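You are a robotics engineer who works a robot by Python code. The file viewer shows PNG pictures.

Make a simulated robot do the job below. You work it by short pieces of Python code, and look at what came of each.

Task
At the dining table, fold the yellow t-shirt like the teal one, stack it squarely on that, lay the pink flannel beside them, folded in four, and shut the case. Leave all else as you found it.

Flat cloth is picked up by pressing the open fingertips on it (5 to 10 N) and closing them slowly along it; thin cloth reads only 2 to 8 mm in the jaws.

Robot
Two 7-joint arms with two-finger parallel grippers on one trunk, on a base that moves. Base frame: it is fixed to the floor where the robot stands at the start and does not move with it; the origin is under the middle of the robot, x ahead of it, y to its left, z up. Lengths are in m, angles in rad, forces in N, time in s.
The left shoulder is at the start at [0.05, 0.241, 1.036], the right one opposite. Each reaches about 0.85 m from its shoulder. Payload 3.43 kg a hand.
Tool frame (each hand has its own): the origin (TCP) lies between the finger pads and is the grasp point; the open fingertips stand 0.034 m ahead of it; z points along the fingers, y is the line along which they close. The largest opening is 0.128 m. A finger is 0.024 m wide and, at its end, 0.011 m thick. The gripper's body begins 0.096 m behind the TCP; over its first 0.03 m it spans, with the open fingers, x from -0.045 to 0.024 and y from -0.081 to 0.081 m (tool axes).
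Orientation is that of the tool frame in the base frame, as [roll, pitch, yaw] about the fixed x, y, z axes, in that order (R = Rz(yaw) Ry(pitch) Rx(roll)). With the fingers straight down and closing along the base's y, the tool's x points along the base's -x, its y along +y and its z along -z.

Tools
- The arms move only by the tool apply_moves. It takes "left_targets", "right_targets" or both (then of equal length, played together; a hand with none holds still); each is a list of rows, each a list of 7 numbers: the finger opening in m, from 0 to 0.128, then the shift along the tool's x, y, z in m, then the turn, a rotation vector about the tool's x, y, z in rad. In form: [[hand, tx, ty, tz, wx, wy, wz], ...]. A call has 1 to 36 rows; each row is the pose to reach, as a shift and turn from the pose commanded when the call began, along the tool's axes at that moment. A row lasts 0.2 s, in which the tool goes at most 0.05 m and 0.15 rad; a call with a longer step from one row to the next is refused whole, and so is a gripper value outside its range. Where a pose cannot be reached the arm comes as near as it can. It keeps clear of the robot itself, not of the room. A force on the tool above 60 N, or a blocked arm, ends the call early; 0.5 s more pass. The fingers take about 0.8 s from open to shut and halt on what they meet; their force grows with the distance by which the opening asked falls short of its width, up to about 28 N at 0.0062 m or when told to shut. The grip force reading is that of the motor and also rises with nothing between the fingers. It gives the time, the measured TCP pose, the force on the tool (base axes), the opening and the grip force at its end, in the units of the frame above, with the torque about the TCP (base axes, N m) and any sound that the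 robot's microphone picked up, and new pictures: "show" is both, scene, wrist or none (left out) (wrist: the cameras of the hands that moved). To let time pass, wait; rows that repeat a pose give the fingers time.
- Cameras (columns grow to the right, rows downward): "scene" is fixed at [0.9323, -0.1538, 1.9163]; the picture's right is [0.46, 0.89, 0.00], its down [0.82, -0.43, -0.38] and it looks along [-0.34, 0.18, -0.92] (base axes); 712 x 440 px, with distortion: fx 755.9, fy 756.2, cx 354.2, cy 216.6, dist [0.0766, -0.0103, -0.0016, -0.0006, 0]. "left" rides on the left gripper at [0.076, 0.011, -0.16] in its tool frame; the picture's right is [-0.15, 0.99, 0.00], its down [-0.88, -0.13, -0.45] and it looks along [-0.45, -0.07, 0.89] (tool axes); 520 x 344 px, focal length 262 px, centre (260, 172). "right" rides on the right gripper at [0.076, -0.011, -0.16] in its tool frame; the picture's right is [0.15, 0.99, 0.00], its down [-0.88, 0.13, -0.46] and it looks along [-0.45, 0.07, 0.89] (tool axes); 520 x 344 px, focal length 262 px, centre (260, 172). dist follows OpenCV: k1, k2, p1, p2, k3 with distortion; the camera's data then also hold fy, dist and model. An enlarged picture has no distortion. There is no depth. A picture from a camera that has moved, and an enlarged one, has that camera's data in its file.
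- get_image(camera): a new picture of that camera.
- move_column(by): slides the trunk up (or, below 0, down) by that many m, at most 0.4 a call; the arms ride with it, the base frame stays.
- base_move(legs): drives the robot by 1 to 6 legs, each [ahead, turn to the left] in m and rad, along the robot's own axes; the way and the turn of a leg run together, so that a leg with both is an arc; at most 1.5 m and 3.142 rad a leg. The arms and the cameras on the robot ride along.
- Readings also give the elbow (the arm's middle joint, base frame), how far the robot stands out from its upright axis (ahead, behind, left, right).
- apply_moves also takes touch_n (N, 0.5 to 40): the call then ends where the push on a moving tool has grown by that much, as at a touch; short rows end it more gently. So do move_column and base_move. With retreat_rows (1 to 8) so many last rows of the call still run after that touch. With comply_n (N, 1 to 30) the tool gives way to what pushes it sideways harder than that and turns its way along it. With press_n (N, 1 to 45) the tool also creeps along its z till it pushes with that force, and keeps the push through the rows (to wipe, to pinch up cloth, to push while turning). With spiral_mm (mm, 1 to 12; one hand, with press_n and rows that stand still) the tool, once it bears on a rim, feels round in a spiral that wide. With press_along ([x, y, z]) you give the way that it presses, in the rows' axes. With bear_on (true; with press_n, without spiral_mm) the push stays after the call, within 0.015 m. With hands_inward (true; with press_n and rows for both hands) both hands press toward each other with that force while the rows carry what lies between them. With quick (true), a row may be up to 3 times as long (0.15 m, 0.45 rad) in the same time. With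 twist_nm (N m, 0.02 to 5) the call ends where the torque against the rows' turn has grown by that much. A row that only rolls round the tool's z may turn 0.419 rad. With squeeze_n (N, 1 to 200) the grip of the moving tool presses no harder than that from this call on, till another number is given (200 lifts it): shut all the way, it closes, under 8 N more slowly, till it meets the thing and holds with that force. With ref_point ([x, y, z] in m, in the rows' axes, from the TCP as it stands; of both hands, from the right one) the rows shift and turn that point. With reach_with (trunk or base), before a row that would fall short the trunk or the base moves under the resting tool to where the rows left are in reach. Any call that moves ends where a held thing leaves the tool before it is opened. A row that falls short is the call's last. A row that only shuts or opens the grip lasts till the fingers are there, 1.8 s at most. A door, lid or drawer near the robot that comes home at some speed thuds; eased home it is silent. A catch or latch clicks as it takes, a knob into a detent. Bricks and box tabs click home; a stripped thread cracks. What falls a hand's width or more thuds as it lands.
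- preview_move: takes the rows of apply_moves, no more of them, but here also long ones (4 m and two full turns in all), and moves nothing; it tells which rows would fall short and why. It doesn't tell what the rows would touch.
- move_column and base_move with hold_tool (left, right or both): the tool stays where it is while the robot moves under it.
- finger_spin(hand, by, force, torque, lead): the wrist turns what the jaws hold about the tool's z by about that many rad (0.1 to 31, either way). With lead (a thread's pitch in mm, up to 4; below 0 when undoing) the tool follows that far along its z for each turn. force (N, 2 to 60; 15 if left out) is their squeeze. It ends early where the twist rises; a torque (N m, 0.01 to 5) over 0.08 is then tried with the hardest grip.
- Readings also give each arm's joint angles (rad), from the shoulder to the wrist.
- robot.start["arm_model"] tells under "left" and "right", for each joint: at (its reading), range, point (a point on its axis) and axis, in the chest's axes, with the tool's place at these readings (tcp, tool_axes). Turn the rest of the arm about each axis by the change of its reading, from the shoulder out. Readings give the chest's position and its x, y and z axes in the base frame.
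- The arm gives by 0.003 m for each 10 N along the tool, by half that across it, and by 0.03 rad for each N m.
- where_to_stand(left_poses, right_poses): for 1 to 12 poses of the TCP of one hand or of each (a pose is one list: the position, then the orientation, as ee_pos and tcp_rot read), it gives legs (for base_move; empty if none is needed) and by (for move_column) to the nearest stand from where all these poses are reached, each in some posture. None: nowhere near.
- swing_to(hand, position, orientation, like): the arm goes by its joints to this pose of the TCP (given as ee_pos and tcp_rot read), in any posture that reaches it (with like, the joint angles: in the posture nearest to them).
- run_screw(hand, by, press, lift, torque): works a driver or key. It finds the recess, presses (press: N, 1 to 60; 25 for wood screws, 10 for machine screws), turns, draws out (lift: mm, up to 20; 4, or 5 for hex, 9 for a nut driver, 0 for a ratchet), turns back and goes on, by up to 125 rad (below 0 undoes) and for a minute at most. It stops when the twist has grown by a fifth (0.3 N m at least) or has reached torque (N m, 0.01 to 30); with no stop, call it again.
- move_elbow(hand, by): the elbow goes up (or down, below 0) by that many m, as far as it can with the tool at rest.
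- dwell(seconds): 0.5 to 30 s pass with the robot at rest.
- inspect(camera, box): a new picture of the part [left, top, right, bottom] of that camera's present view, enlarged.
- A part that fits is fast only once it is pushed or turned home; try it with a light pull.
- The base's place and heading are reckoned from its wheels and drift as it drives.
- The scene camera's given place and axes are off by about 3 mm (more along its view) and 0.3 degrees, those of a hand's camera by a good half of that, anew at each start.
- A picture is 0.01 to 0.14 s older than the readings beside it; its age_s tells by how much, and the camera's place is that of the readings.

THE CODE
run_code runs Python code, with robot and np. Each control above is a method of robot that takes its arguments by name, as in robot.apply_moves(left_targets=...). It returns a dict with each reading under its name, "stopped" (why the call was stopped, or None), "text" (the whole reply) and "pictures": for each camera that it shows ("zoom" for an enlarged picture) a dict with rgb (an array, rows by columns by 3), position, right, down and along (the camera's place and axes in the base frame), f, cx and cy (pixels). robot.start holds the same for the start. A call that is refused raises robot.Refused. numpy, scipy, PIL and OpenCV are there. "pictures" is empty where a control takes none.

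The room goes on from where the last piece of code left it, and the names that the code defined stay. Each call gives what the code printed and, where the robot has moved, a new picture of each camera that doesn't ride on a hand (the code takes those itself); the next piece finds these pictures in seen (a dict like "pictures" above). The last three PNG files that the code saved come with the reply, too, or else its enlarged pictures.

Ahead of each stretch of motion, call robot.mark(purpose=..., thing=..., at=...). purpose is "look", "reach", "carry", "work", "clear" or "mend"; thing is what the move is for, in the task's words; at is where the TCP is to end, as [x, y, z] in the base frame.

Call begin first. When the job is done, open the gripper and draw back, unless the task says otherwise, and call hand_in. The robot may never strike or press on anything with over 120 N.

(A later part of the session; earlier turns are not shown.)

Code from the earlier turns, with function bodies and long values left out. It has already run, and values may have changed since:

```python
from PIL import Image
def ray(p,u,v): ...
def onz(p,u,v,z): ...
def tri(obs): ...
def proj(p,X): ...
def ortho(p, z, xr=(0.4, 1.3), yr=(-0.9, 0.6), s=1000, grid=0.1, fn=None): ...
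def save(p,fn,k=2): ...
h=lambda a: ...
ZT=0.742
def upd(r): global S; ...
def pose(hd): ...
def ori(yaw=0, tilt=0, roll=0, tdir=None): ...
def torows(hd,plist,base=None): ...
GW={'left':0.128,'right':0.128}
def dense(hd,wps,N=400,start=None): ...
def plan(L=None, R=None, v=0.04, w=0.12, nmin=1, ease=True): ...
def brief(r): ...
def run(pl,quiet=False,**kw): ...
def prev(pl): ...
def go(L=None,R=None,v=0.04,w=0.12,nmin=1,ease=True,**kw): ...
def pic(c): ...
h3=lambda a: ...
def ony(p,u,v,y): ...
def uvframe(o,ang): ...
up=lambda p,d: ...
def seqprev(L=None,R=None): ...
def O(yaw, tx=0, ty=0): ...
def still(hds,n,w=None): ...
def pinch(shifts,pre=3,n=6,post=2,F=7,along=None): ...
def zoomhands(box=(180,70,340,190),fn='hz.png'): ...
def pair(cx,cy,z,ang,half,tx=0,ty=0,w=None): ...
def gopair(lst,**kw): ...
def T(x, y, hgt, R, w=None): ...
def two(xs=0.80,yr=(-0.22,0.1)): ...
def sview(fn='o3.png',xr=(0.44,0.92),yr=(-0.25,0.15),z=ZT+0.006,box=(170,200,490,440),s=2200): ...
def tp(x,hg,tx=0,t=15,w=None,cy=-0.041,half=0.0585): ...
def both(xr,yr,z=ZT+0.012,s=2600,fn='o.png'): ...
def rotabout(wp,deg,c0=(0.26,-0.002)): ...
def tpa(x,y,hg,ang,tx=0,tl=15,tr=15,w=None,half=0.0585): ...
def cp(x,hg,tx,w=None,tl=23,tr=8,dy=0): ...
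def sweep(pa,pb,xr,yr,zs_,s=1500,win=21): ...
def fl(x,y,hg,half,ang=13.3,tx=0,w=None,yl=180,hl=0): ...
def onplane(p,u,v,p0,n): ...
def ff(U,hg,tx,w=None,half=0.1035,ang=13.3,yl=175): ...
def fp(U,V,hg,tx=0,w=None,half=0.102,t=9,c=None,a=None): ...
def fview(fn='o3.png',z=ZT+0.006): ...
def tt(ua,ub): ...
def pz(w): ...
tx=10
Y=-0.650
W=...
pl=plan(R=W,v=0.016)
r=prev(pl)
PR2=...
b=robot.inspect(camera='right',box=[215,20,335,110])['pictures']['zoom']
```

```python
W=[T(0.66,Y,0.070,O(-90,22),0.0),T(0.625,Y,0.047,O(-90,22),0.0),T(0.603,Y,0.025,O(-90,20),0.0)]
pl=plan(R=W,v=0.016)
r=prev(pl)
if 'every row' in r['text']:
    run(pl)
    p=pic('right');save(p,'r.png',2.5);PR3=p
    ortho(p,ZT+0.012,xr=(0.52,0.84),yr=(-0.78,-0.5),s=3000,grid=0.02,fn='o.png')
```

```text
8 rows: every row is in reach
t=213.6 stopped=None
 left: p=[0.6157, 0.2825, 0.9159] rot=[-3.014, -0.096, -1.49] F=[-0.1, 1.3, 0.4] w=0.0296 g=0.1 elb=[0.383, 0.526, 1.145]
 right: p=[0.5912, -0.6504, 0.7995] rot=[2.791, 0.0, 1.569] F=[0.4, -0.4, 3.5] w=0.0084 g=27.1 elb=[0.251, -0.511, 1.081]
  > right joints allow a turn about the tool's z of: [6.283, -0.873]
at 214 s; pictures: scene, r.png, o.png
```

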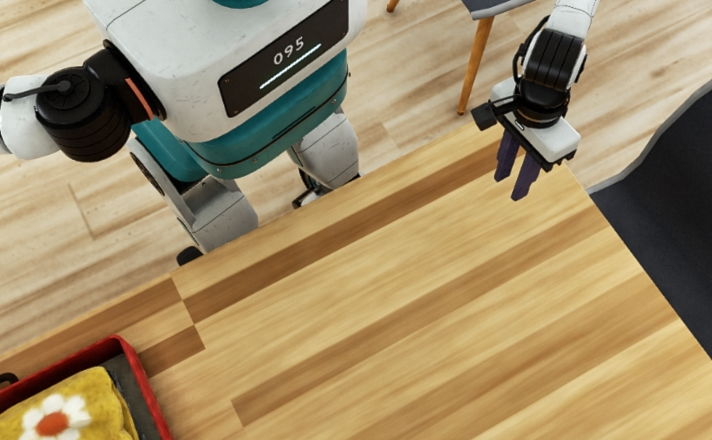

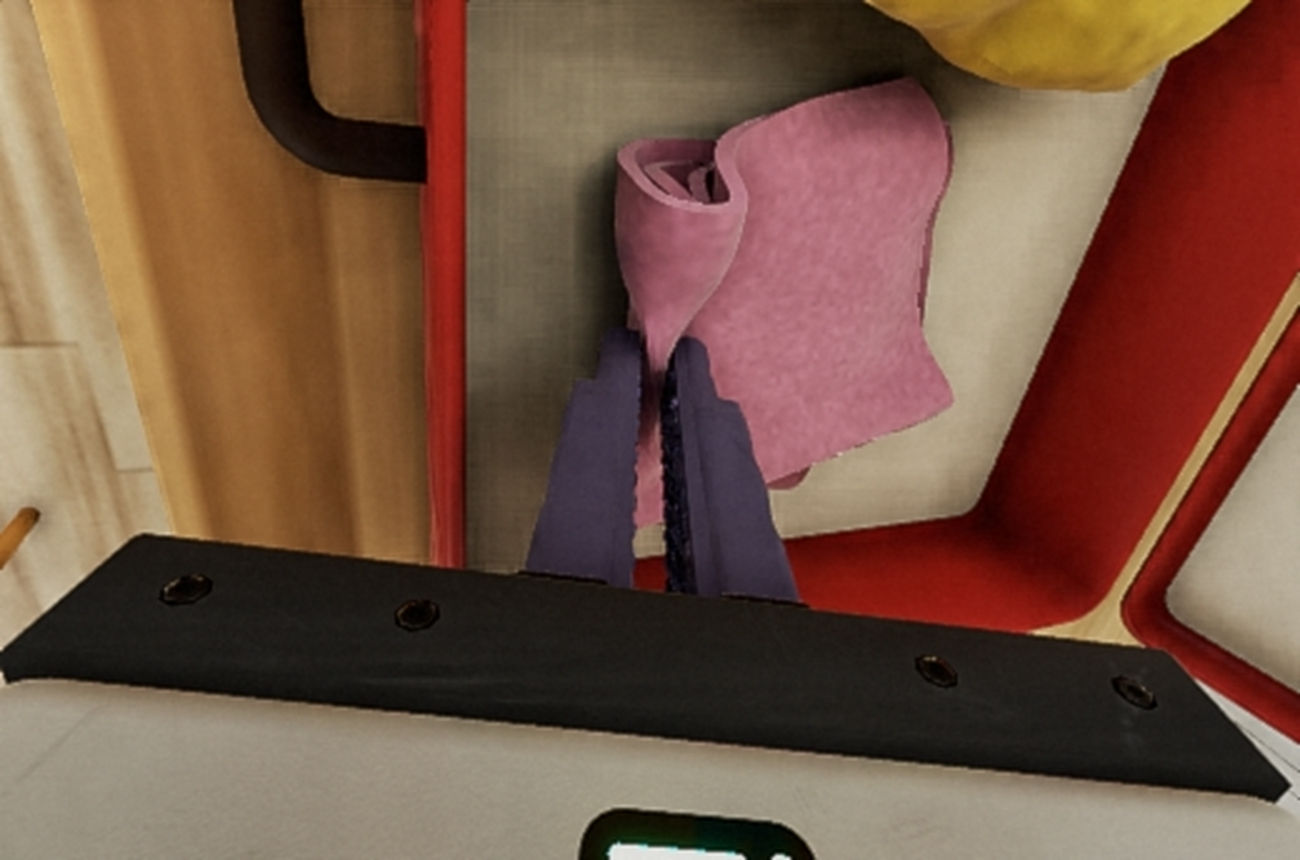

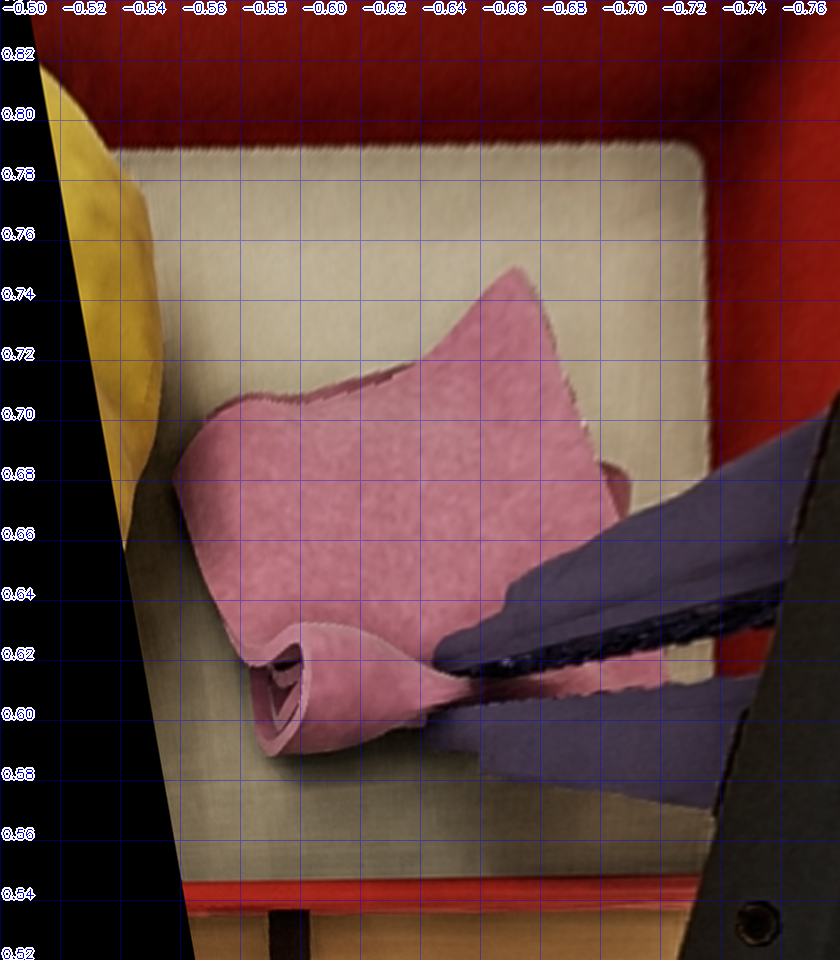

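```python
b=robot.inspect(camera='right',box=[230,20,400,215])['pictures']['zoom'];save(b,'b.png',2.5)
b=robot.inspect(camera='right',box=[240,45,310,100])['pictures']['zoom'];save(b,'a.png',2)
```

```text
at 214 s; pictures: b.png, a.png
```

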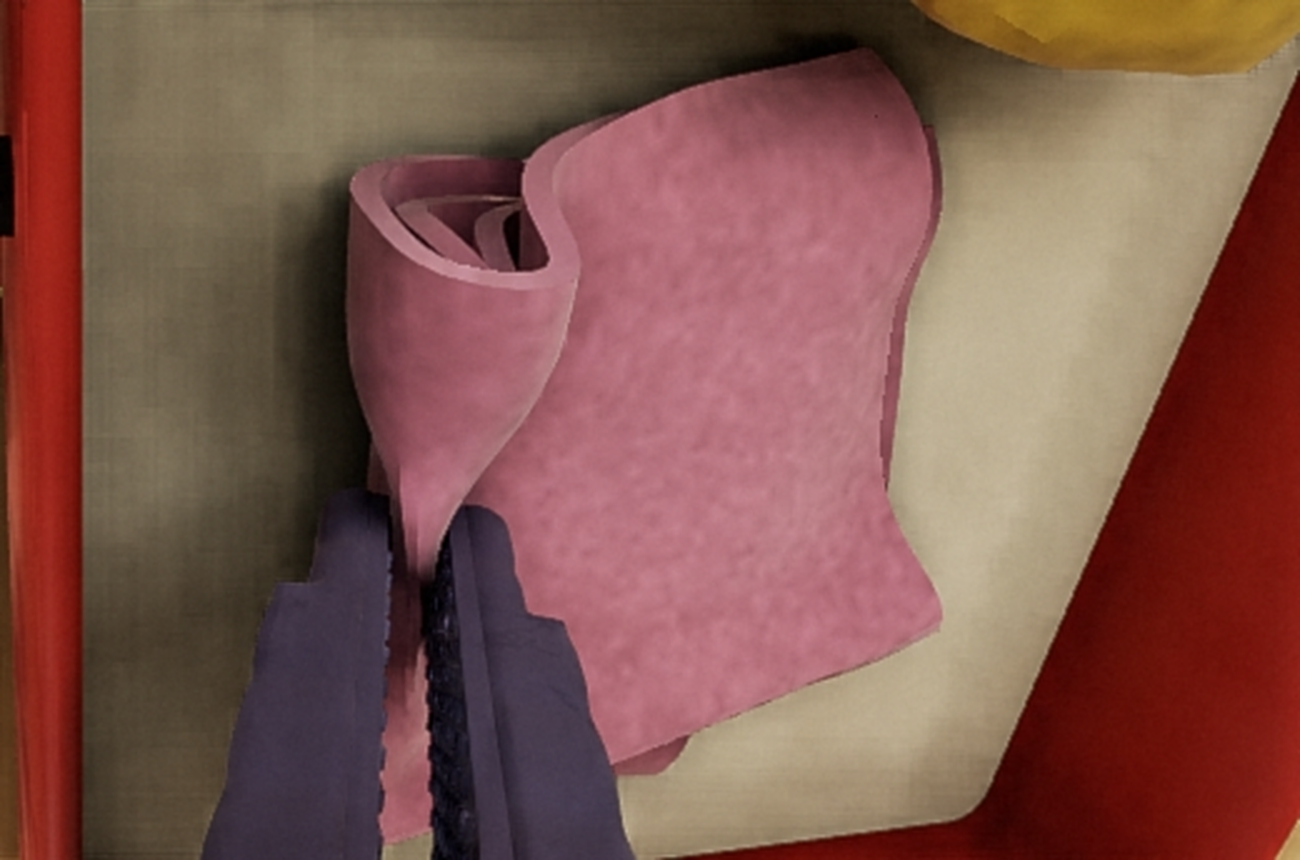

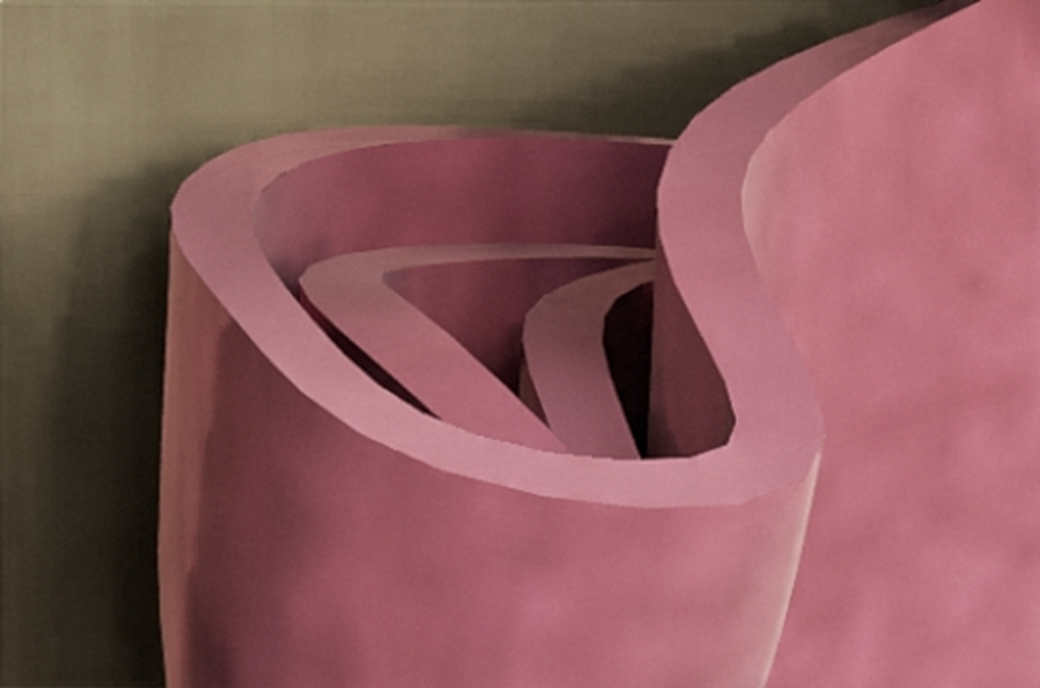

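```python
W=[T(0.604,Y,0.026,O(-90,17),0.024),T(0.597,Y,0.036,O(-90,10),0.024),T(0.590,Y,0.055,O(-90,5),0.024),T(0.60,Y+0.002,0.10,O(-90,4),0.03),T(0.64,Y-0.02,0.15,O(-90,5),0.06)]
pl=plan(R=W,v=0.02)
pl['right']=[pl['right'][0]]*2+pl['right']
r=prev(pl)
if 'every row' in r['text']:
    robot.mark(purpose='clear',thing='pink flannel',at=[0.637,Y-0.02,0.926])
    run(pl)
    p=pic('right');save(p,'r.png',2.5);PR4=p
    ortho(p,ZT+0.012,xr=(0.52,0.84),yr=(-0.78,-0.5),s=3000,grid=0.02,fn='o.png')
```

```text
12 rows: every row is in reach
t=216.6 stopped=None
 left: p=[0.6157, 0.2825, 0.916] rot=[-3.013, -0.096, -1.491] F=[-0.1, -1.2, 0.6] w=0.0296 g=0.1 elb=[0.383, 0.526, 1.148]
 right: p=[0.6372, -0.67, 0.926] rot=[3.06, -0.002, 1.566] F=[-3.5, -0.4, 0.5] w=0.0596 g=0.1 elb=[0.353, -0.533, 1.121]
  > right joints allow a turn about the tool's z of: [4.887, -0.873]
at 217 s; pictures: scene, r.png, o.png
```

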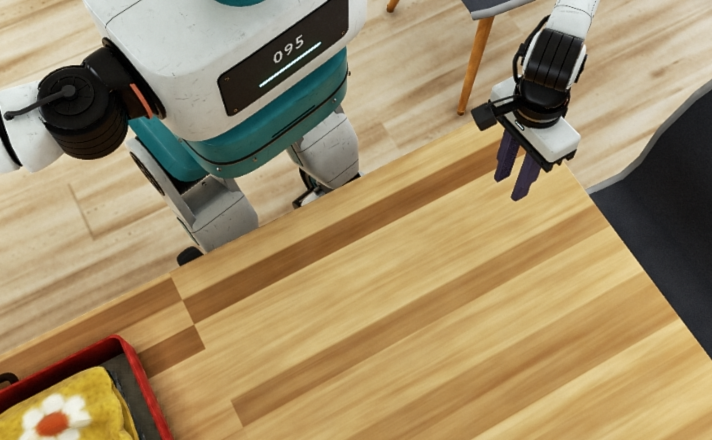

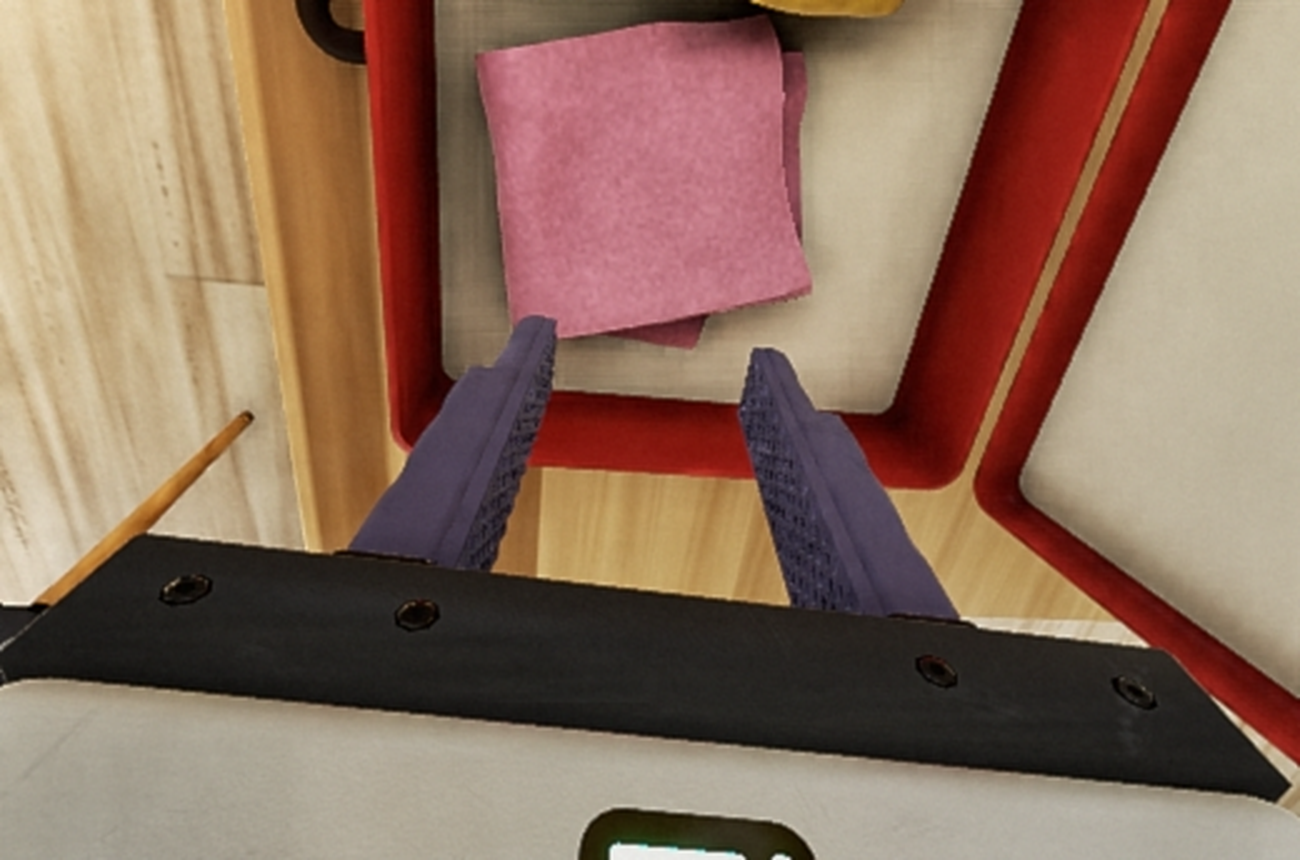

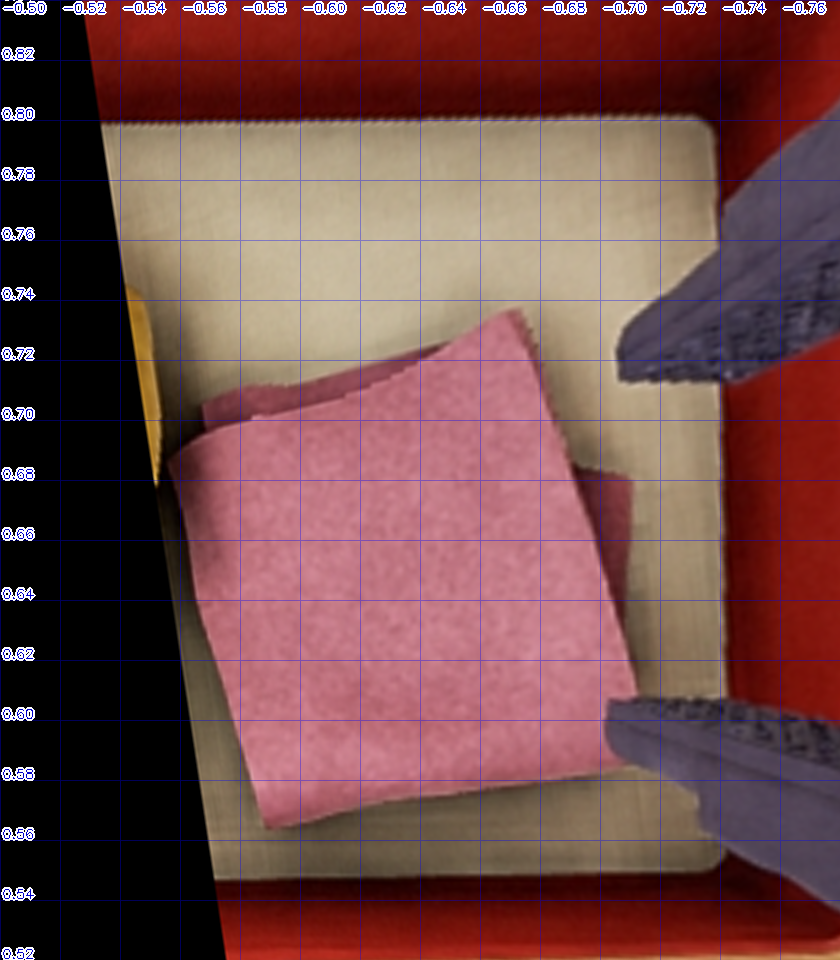

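```python
Z4=robot.inspect(camera='right',box=[180,0,345,150])['pictures']['zoom']
im=Z4['rgb'].astype(float);im=np.clip((im-60)*1.6,0,255).astype(np.uint8)
Image.fromarray(im).resize((1300,860),Image.LANCZOS).save('a.png')
Z5=robot.inspect(camera='right',box=[260,0,340,150])['pictures']['zoom']
ortho(Z4,ZT+0.012,xr=(0.55,0.77),yr=(-0.74,-0.54),s=4500,grid=0.02,fn='o.png')
print(Z4['position'],PR3['position'])
```

```text
[ 0.6133 -0.5937  1.0835] [ 0.5258 -0.5739  0.9447]
at 217 s; pictures: a.png, o.png
```

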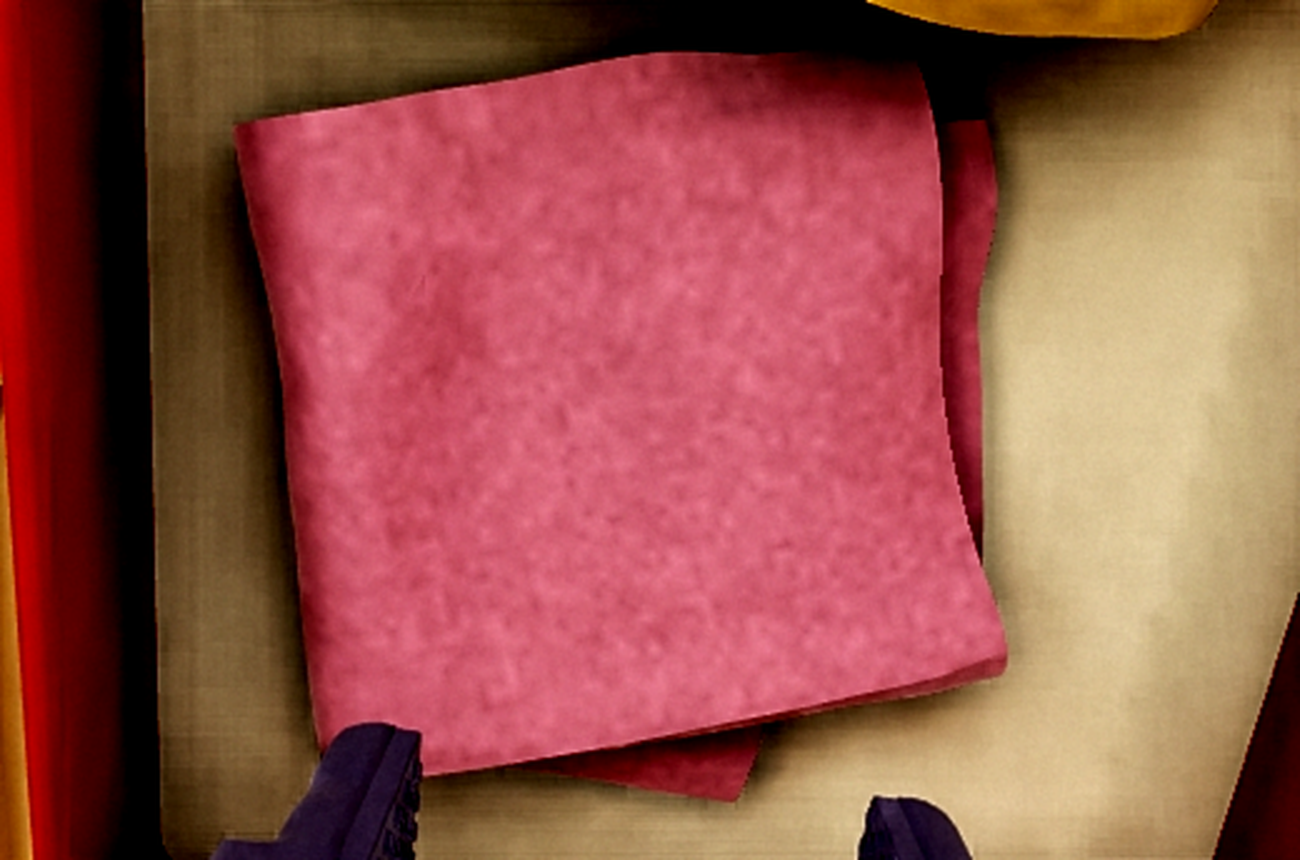

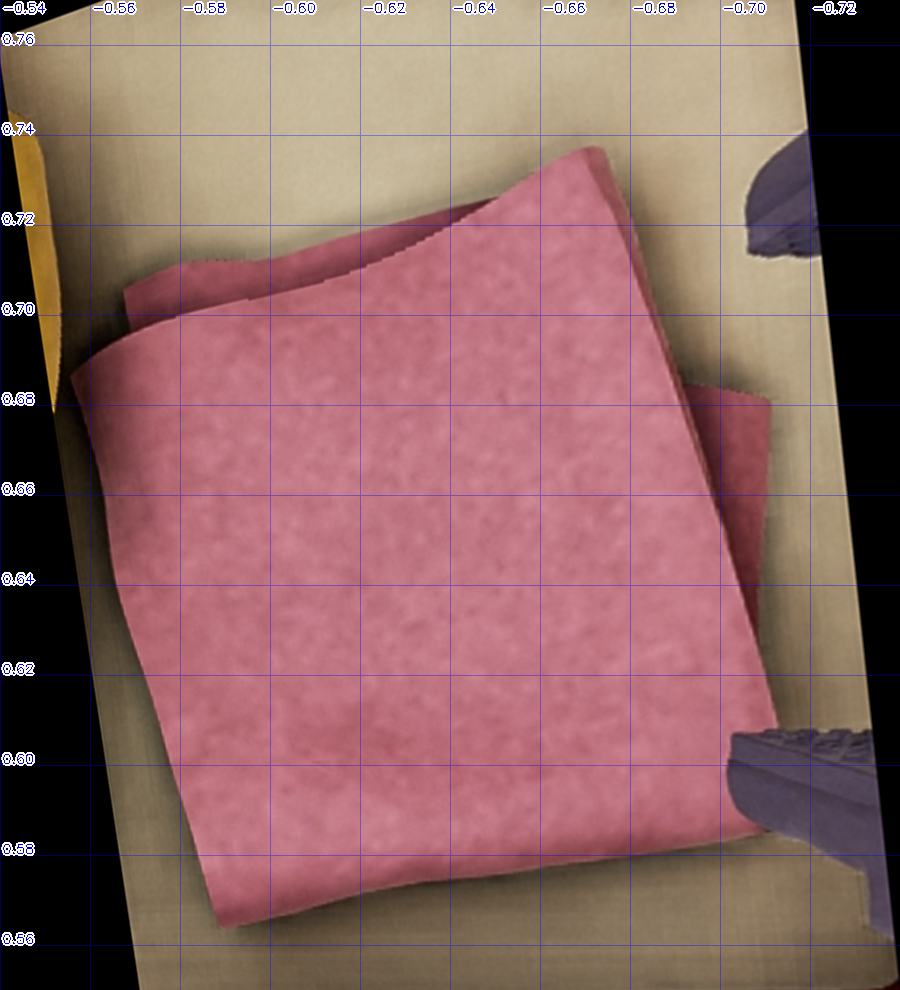

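```python
W=[T(0.675,-0.665,0.125,O(-130,4),0.05),T(0.715,-0.657,0.06,O(-162,3),0.048)]
pl=plan(R=W,v=0.03)
r=prev(pl)
W2=W+[T(0.722,-0.657,0.008,O(-162,0),0.048),T(0.67,-0.65,0.07,O(-172,0),0.048),T(0.676,-0.675,0.015,O(-186,0),0.048)]
r2=prev(plan(R=W2,v=0.03))
if 'every row' in r['text']:
    robot.mark(purpose='mend',thing='pink flannel',at=[0.722,-0.657,0.784])
    run(pl)
    p=pic('right');save(p,'r.png',2.5);PR5=p
    ortho(p,ZT+0.012,xr=(0.55,0.77),yr=(-0.74,-0.54),s=4500,grid=0.02,fn='o.png')
```

```text
12 rows: every row is in reach
18 rows: every row is in reach
t=219.3 stopped=None
 left: p=[0.6157, 0.2825, 0.9159] rot=[-3.014, -0.096, -1.49] F=[-0.2, -0.5, -0.1] w=0.0296 g=0.1 elb=[0.383, 0.526, 1.147]
 right: p=[0.7136, -0.6564, 0.8357] rot=[3.124, -0.047, 0.314] F=[-1.5, -0.9, 2.8] w=0.0496 g=0.0 elb=[0.433, -0.527, 1.11]
  > right joints allow a turn about the tool's z of: [3.665, -2.269]
at 219 s; pictures: scene, r.png, o.png
```

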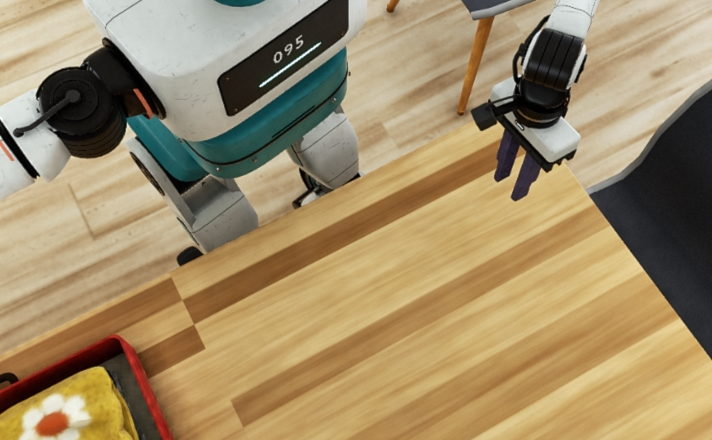

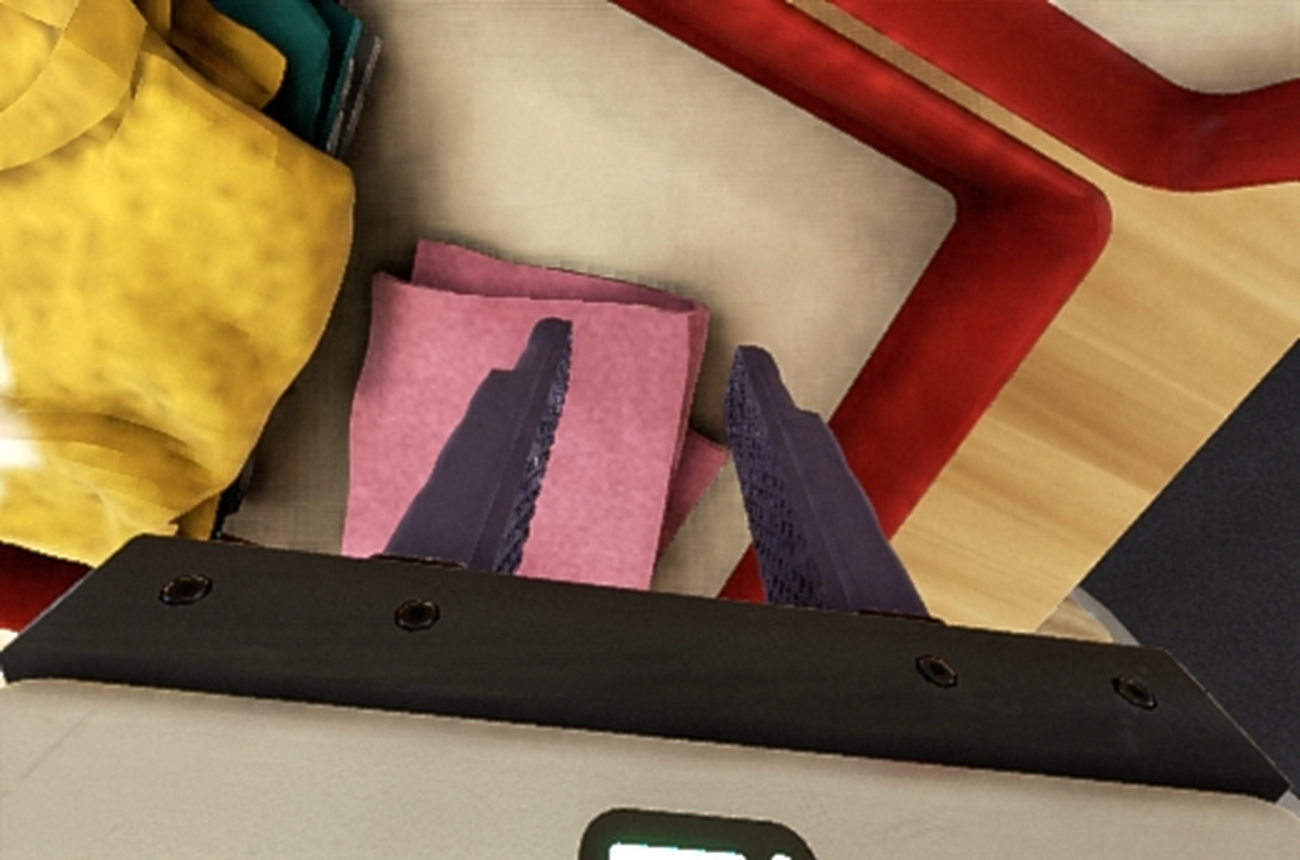

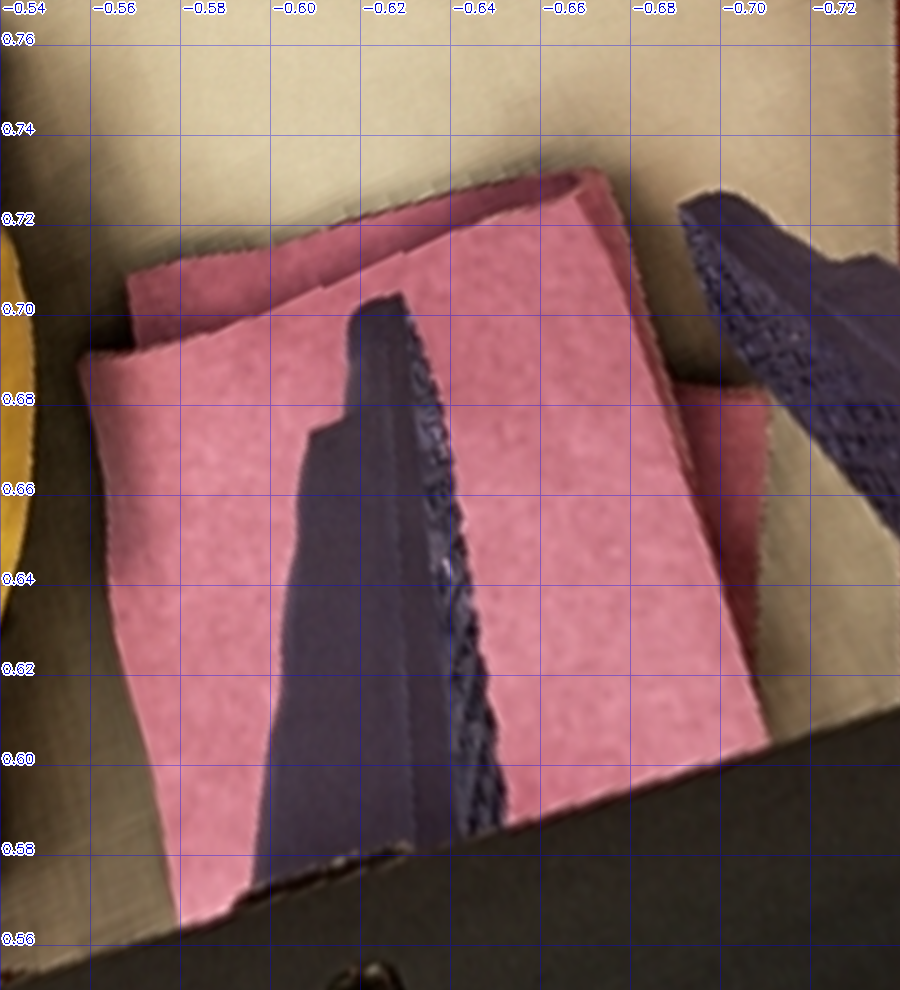

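```python
r=go(R=[T(0.7195,-0.658,0.03,O(-162,1),GW['right']),T(0.7195,-0.658,0.012,O(-162,0),GW['right'])],v=0.02,nmin=4)
p=pic('right');save(p,'a.png',2)
if not r['stopped']:
    d=np.array([np.cos(np.radians(108)),np.sin(np.radians(108)),0])*0.015
    r=pinch({'right':d},pre=3,n=6,post=2,F=6)
    p=pic('right');save(p,'r.png',2.5)
```

```text
t=220.4 stopped=None
 left: p=[0.6156, 0.2826, 0.916] rot=[-3.012, -0.096, -1.491] F=[-0.1, -0.4, 0.3] w=0.0296 g=0.0 elb=[0.383, 0.526, 1.147]
 right: p=[0.7196, -0.6581, 0.7887] rot=[3.14, -0.01, 0.319] F=[0.7, 0.0, 3.6] w=0.0496 g=0.1 elb=[0.462, -0.519, 1.099]
  > right joints allow a turn about the tool's z of: [3.665, -2.094]
t=223.1 stopped=None
 left: p=[0.6154, 0.2828, 0.9159] rot=[-3.012, -0.096, -1.491] F=[-0.2, -0.2, 0.4] w=0.0296 g=0.0 elb=[0.383, 0.526, 1.147]
 right: p=[0.7155, -0.644, 0.7852] rot=[-3.142, -0.005, 0.319] F=[-2.2, -1.4, 6.0] w=0.0074 g=5.0 elb=[0.452, -0.522, 1.102]
  > right joints allow a turn about the tool's z of: [3.665, -2.269]
at 223 s; pictures: scene, a.png, r.png
```

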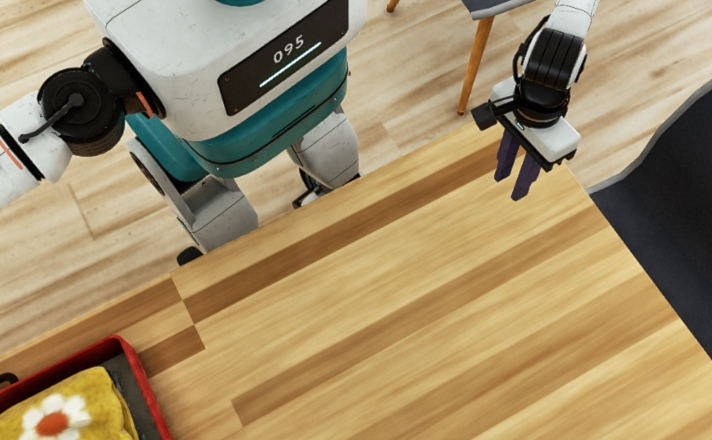

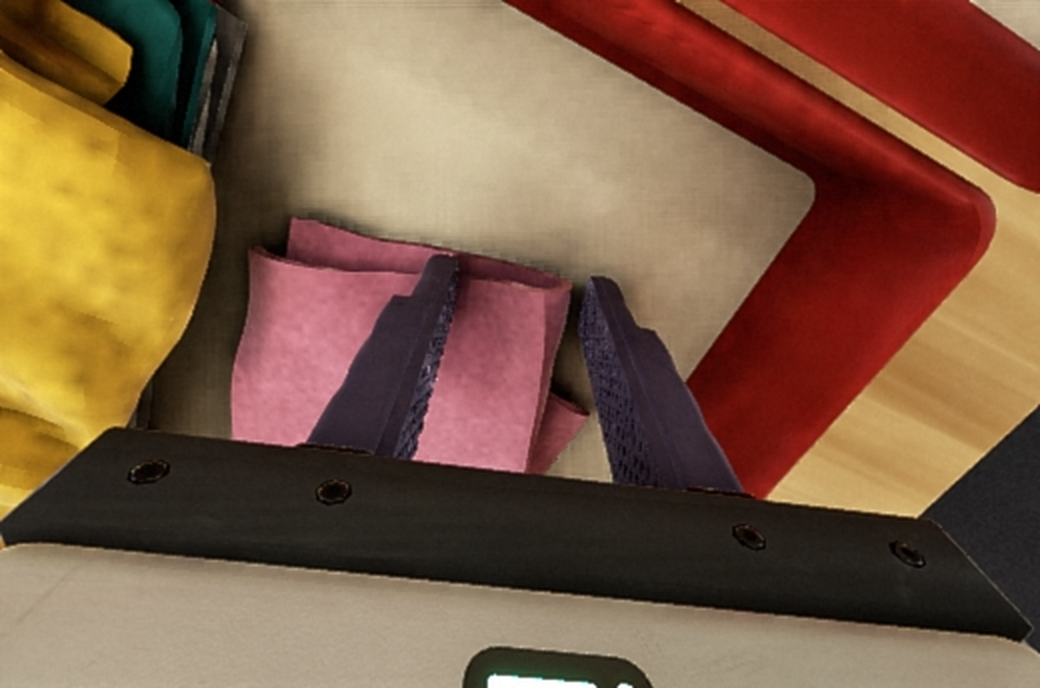

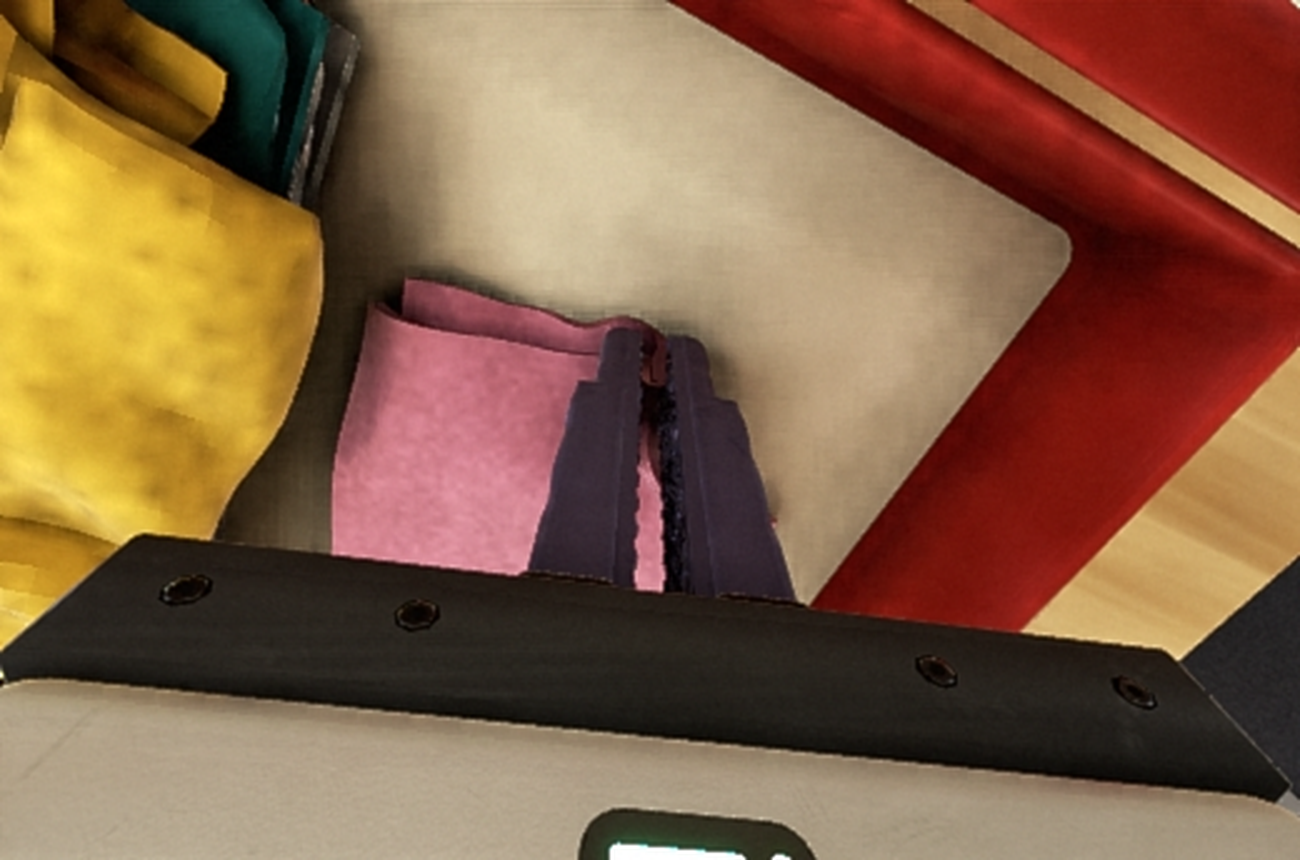

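```python
b=robot.inspect(camera='right',box=[230,115,300,185])['pictures']['zoom'];save(b,'a.png',1.6)
pl=plan(R=[T(0.708,-0.645,0.03,O(-163,0),0.0),T(0.68,-0.652,0.066,O(-170,0),0.0)],v=0.016)
p0,R0=pose('right')
pl['right']=[(p0,R0,0.0)]*1+pl['right']
r=run(pl)
p=pic('right');save(p,'r.png',2.5);PR6=p
ortho(p,ZT+0.009,xr=(0.55,0.77),yr=(-0.74,-0.54),s=4500,grid=0.02,fn='o.png')
```

```text
t=224.8 stopped=None
 left: p=[0.6156, 0.2825, 0.916] rot=[-3.014, -0.096, -1.49] F=[-0.1, -0.3, 0.4] w=0.0296 g=0.1 elb=[0.383, 0.526, 1.147]
 right: p=[0.6798, -0.6522, 0.8401] rot=[3.14, -0.003, 0.176] F=[1.0, 1.3, -0.4] w=0.007 g=3.6 elb=[0.407, -0.531, 1.119]
  > right joints allow a turn about the tool's z of: [3.491, -2.443]
at 225 s; pictures: scene, a.png, r.png, o.png
```

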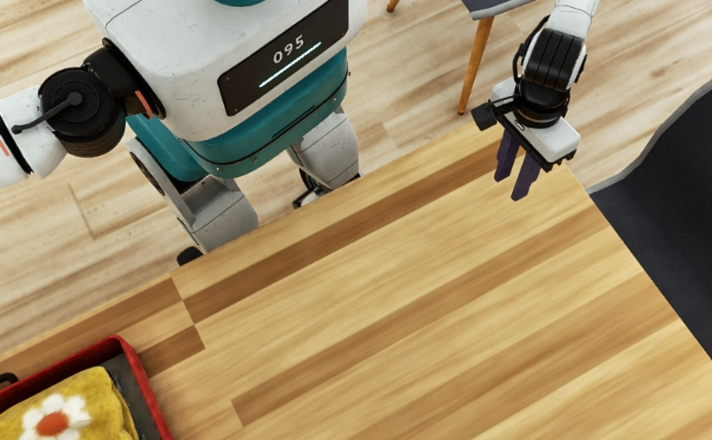

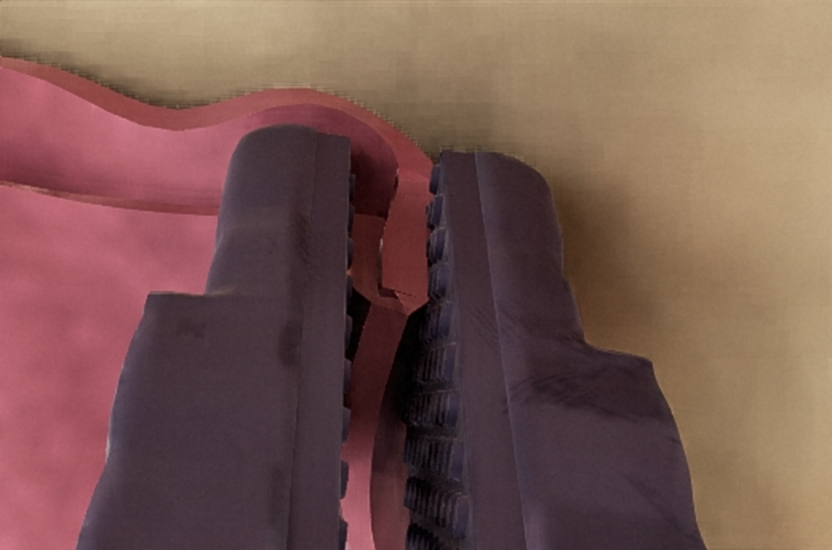

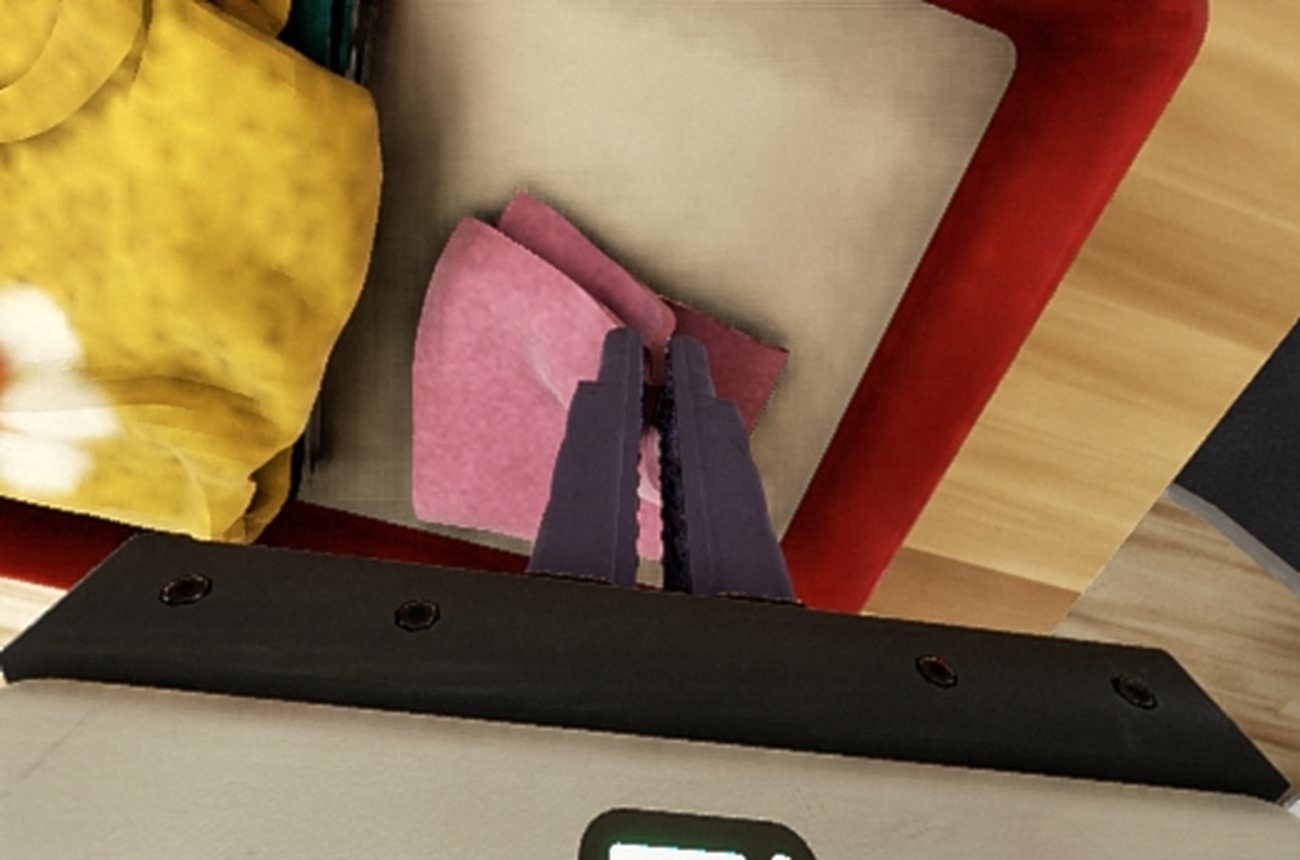

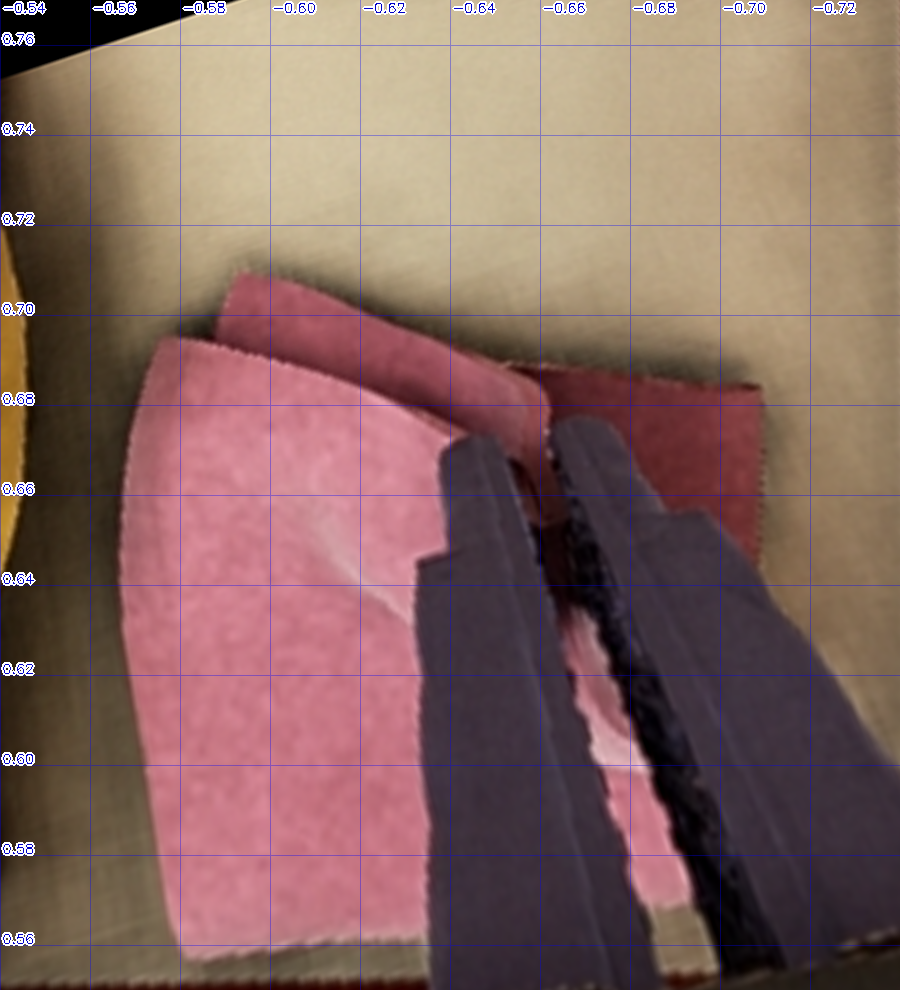

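```python
W=[T(0.666,-0.672,0.058,O(-180,0,4),0.0),T(0.668,-0.681,0.038,O(-185,0,8),0.0),T(0.676,-0.683,0.021,O(-185,0,10),0.0)]
pl=plan(R=W,v=0.012)
r=prev(pl)
if 'every row' in r['text']:
    robot.mark(purpose='mend',thing='pink flannel',at=[0.676,-0.689,0.796])
    run(pl)
    p=pic('right');save(p,'r.png',2.5);PR7=p
    ortho(p,ZT+0.015,xr=(0.53,0.75),yr=(-0.74,-0.54),s=4500,grid=0.02,fn='o.png')
```

```text
7 rows: every row is in reach
t=226.8 stopped=None
 left: p=[0.6157, 0.2826, 0.9159] rot=[-3.014, -0.096, -1.49] F=[0.5, -0.6, -0.3] w=0.0296 g=0.1 elb=[0.383, 0.526, 1.147]
 right: p=[0.6755, -0.6884, 0.7971] rot=[-2.971, 0.016, -0.091] F=[-1.4, 0.3, 3.9] w=0.007 g=3.4 elb=[0.474, -0.514, 1.092]
  > right joints allow a turn about the tool's z of: [3.665, -2.269]
at 227 s; pictures: scene, r.png, o.png
```

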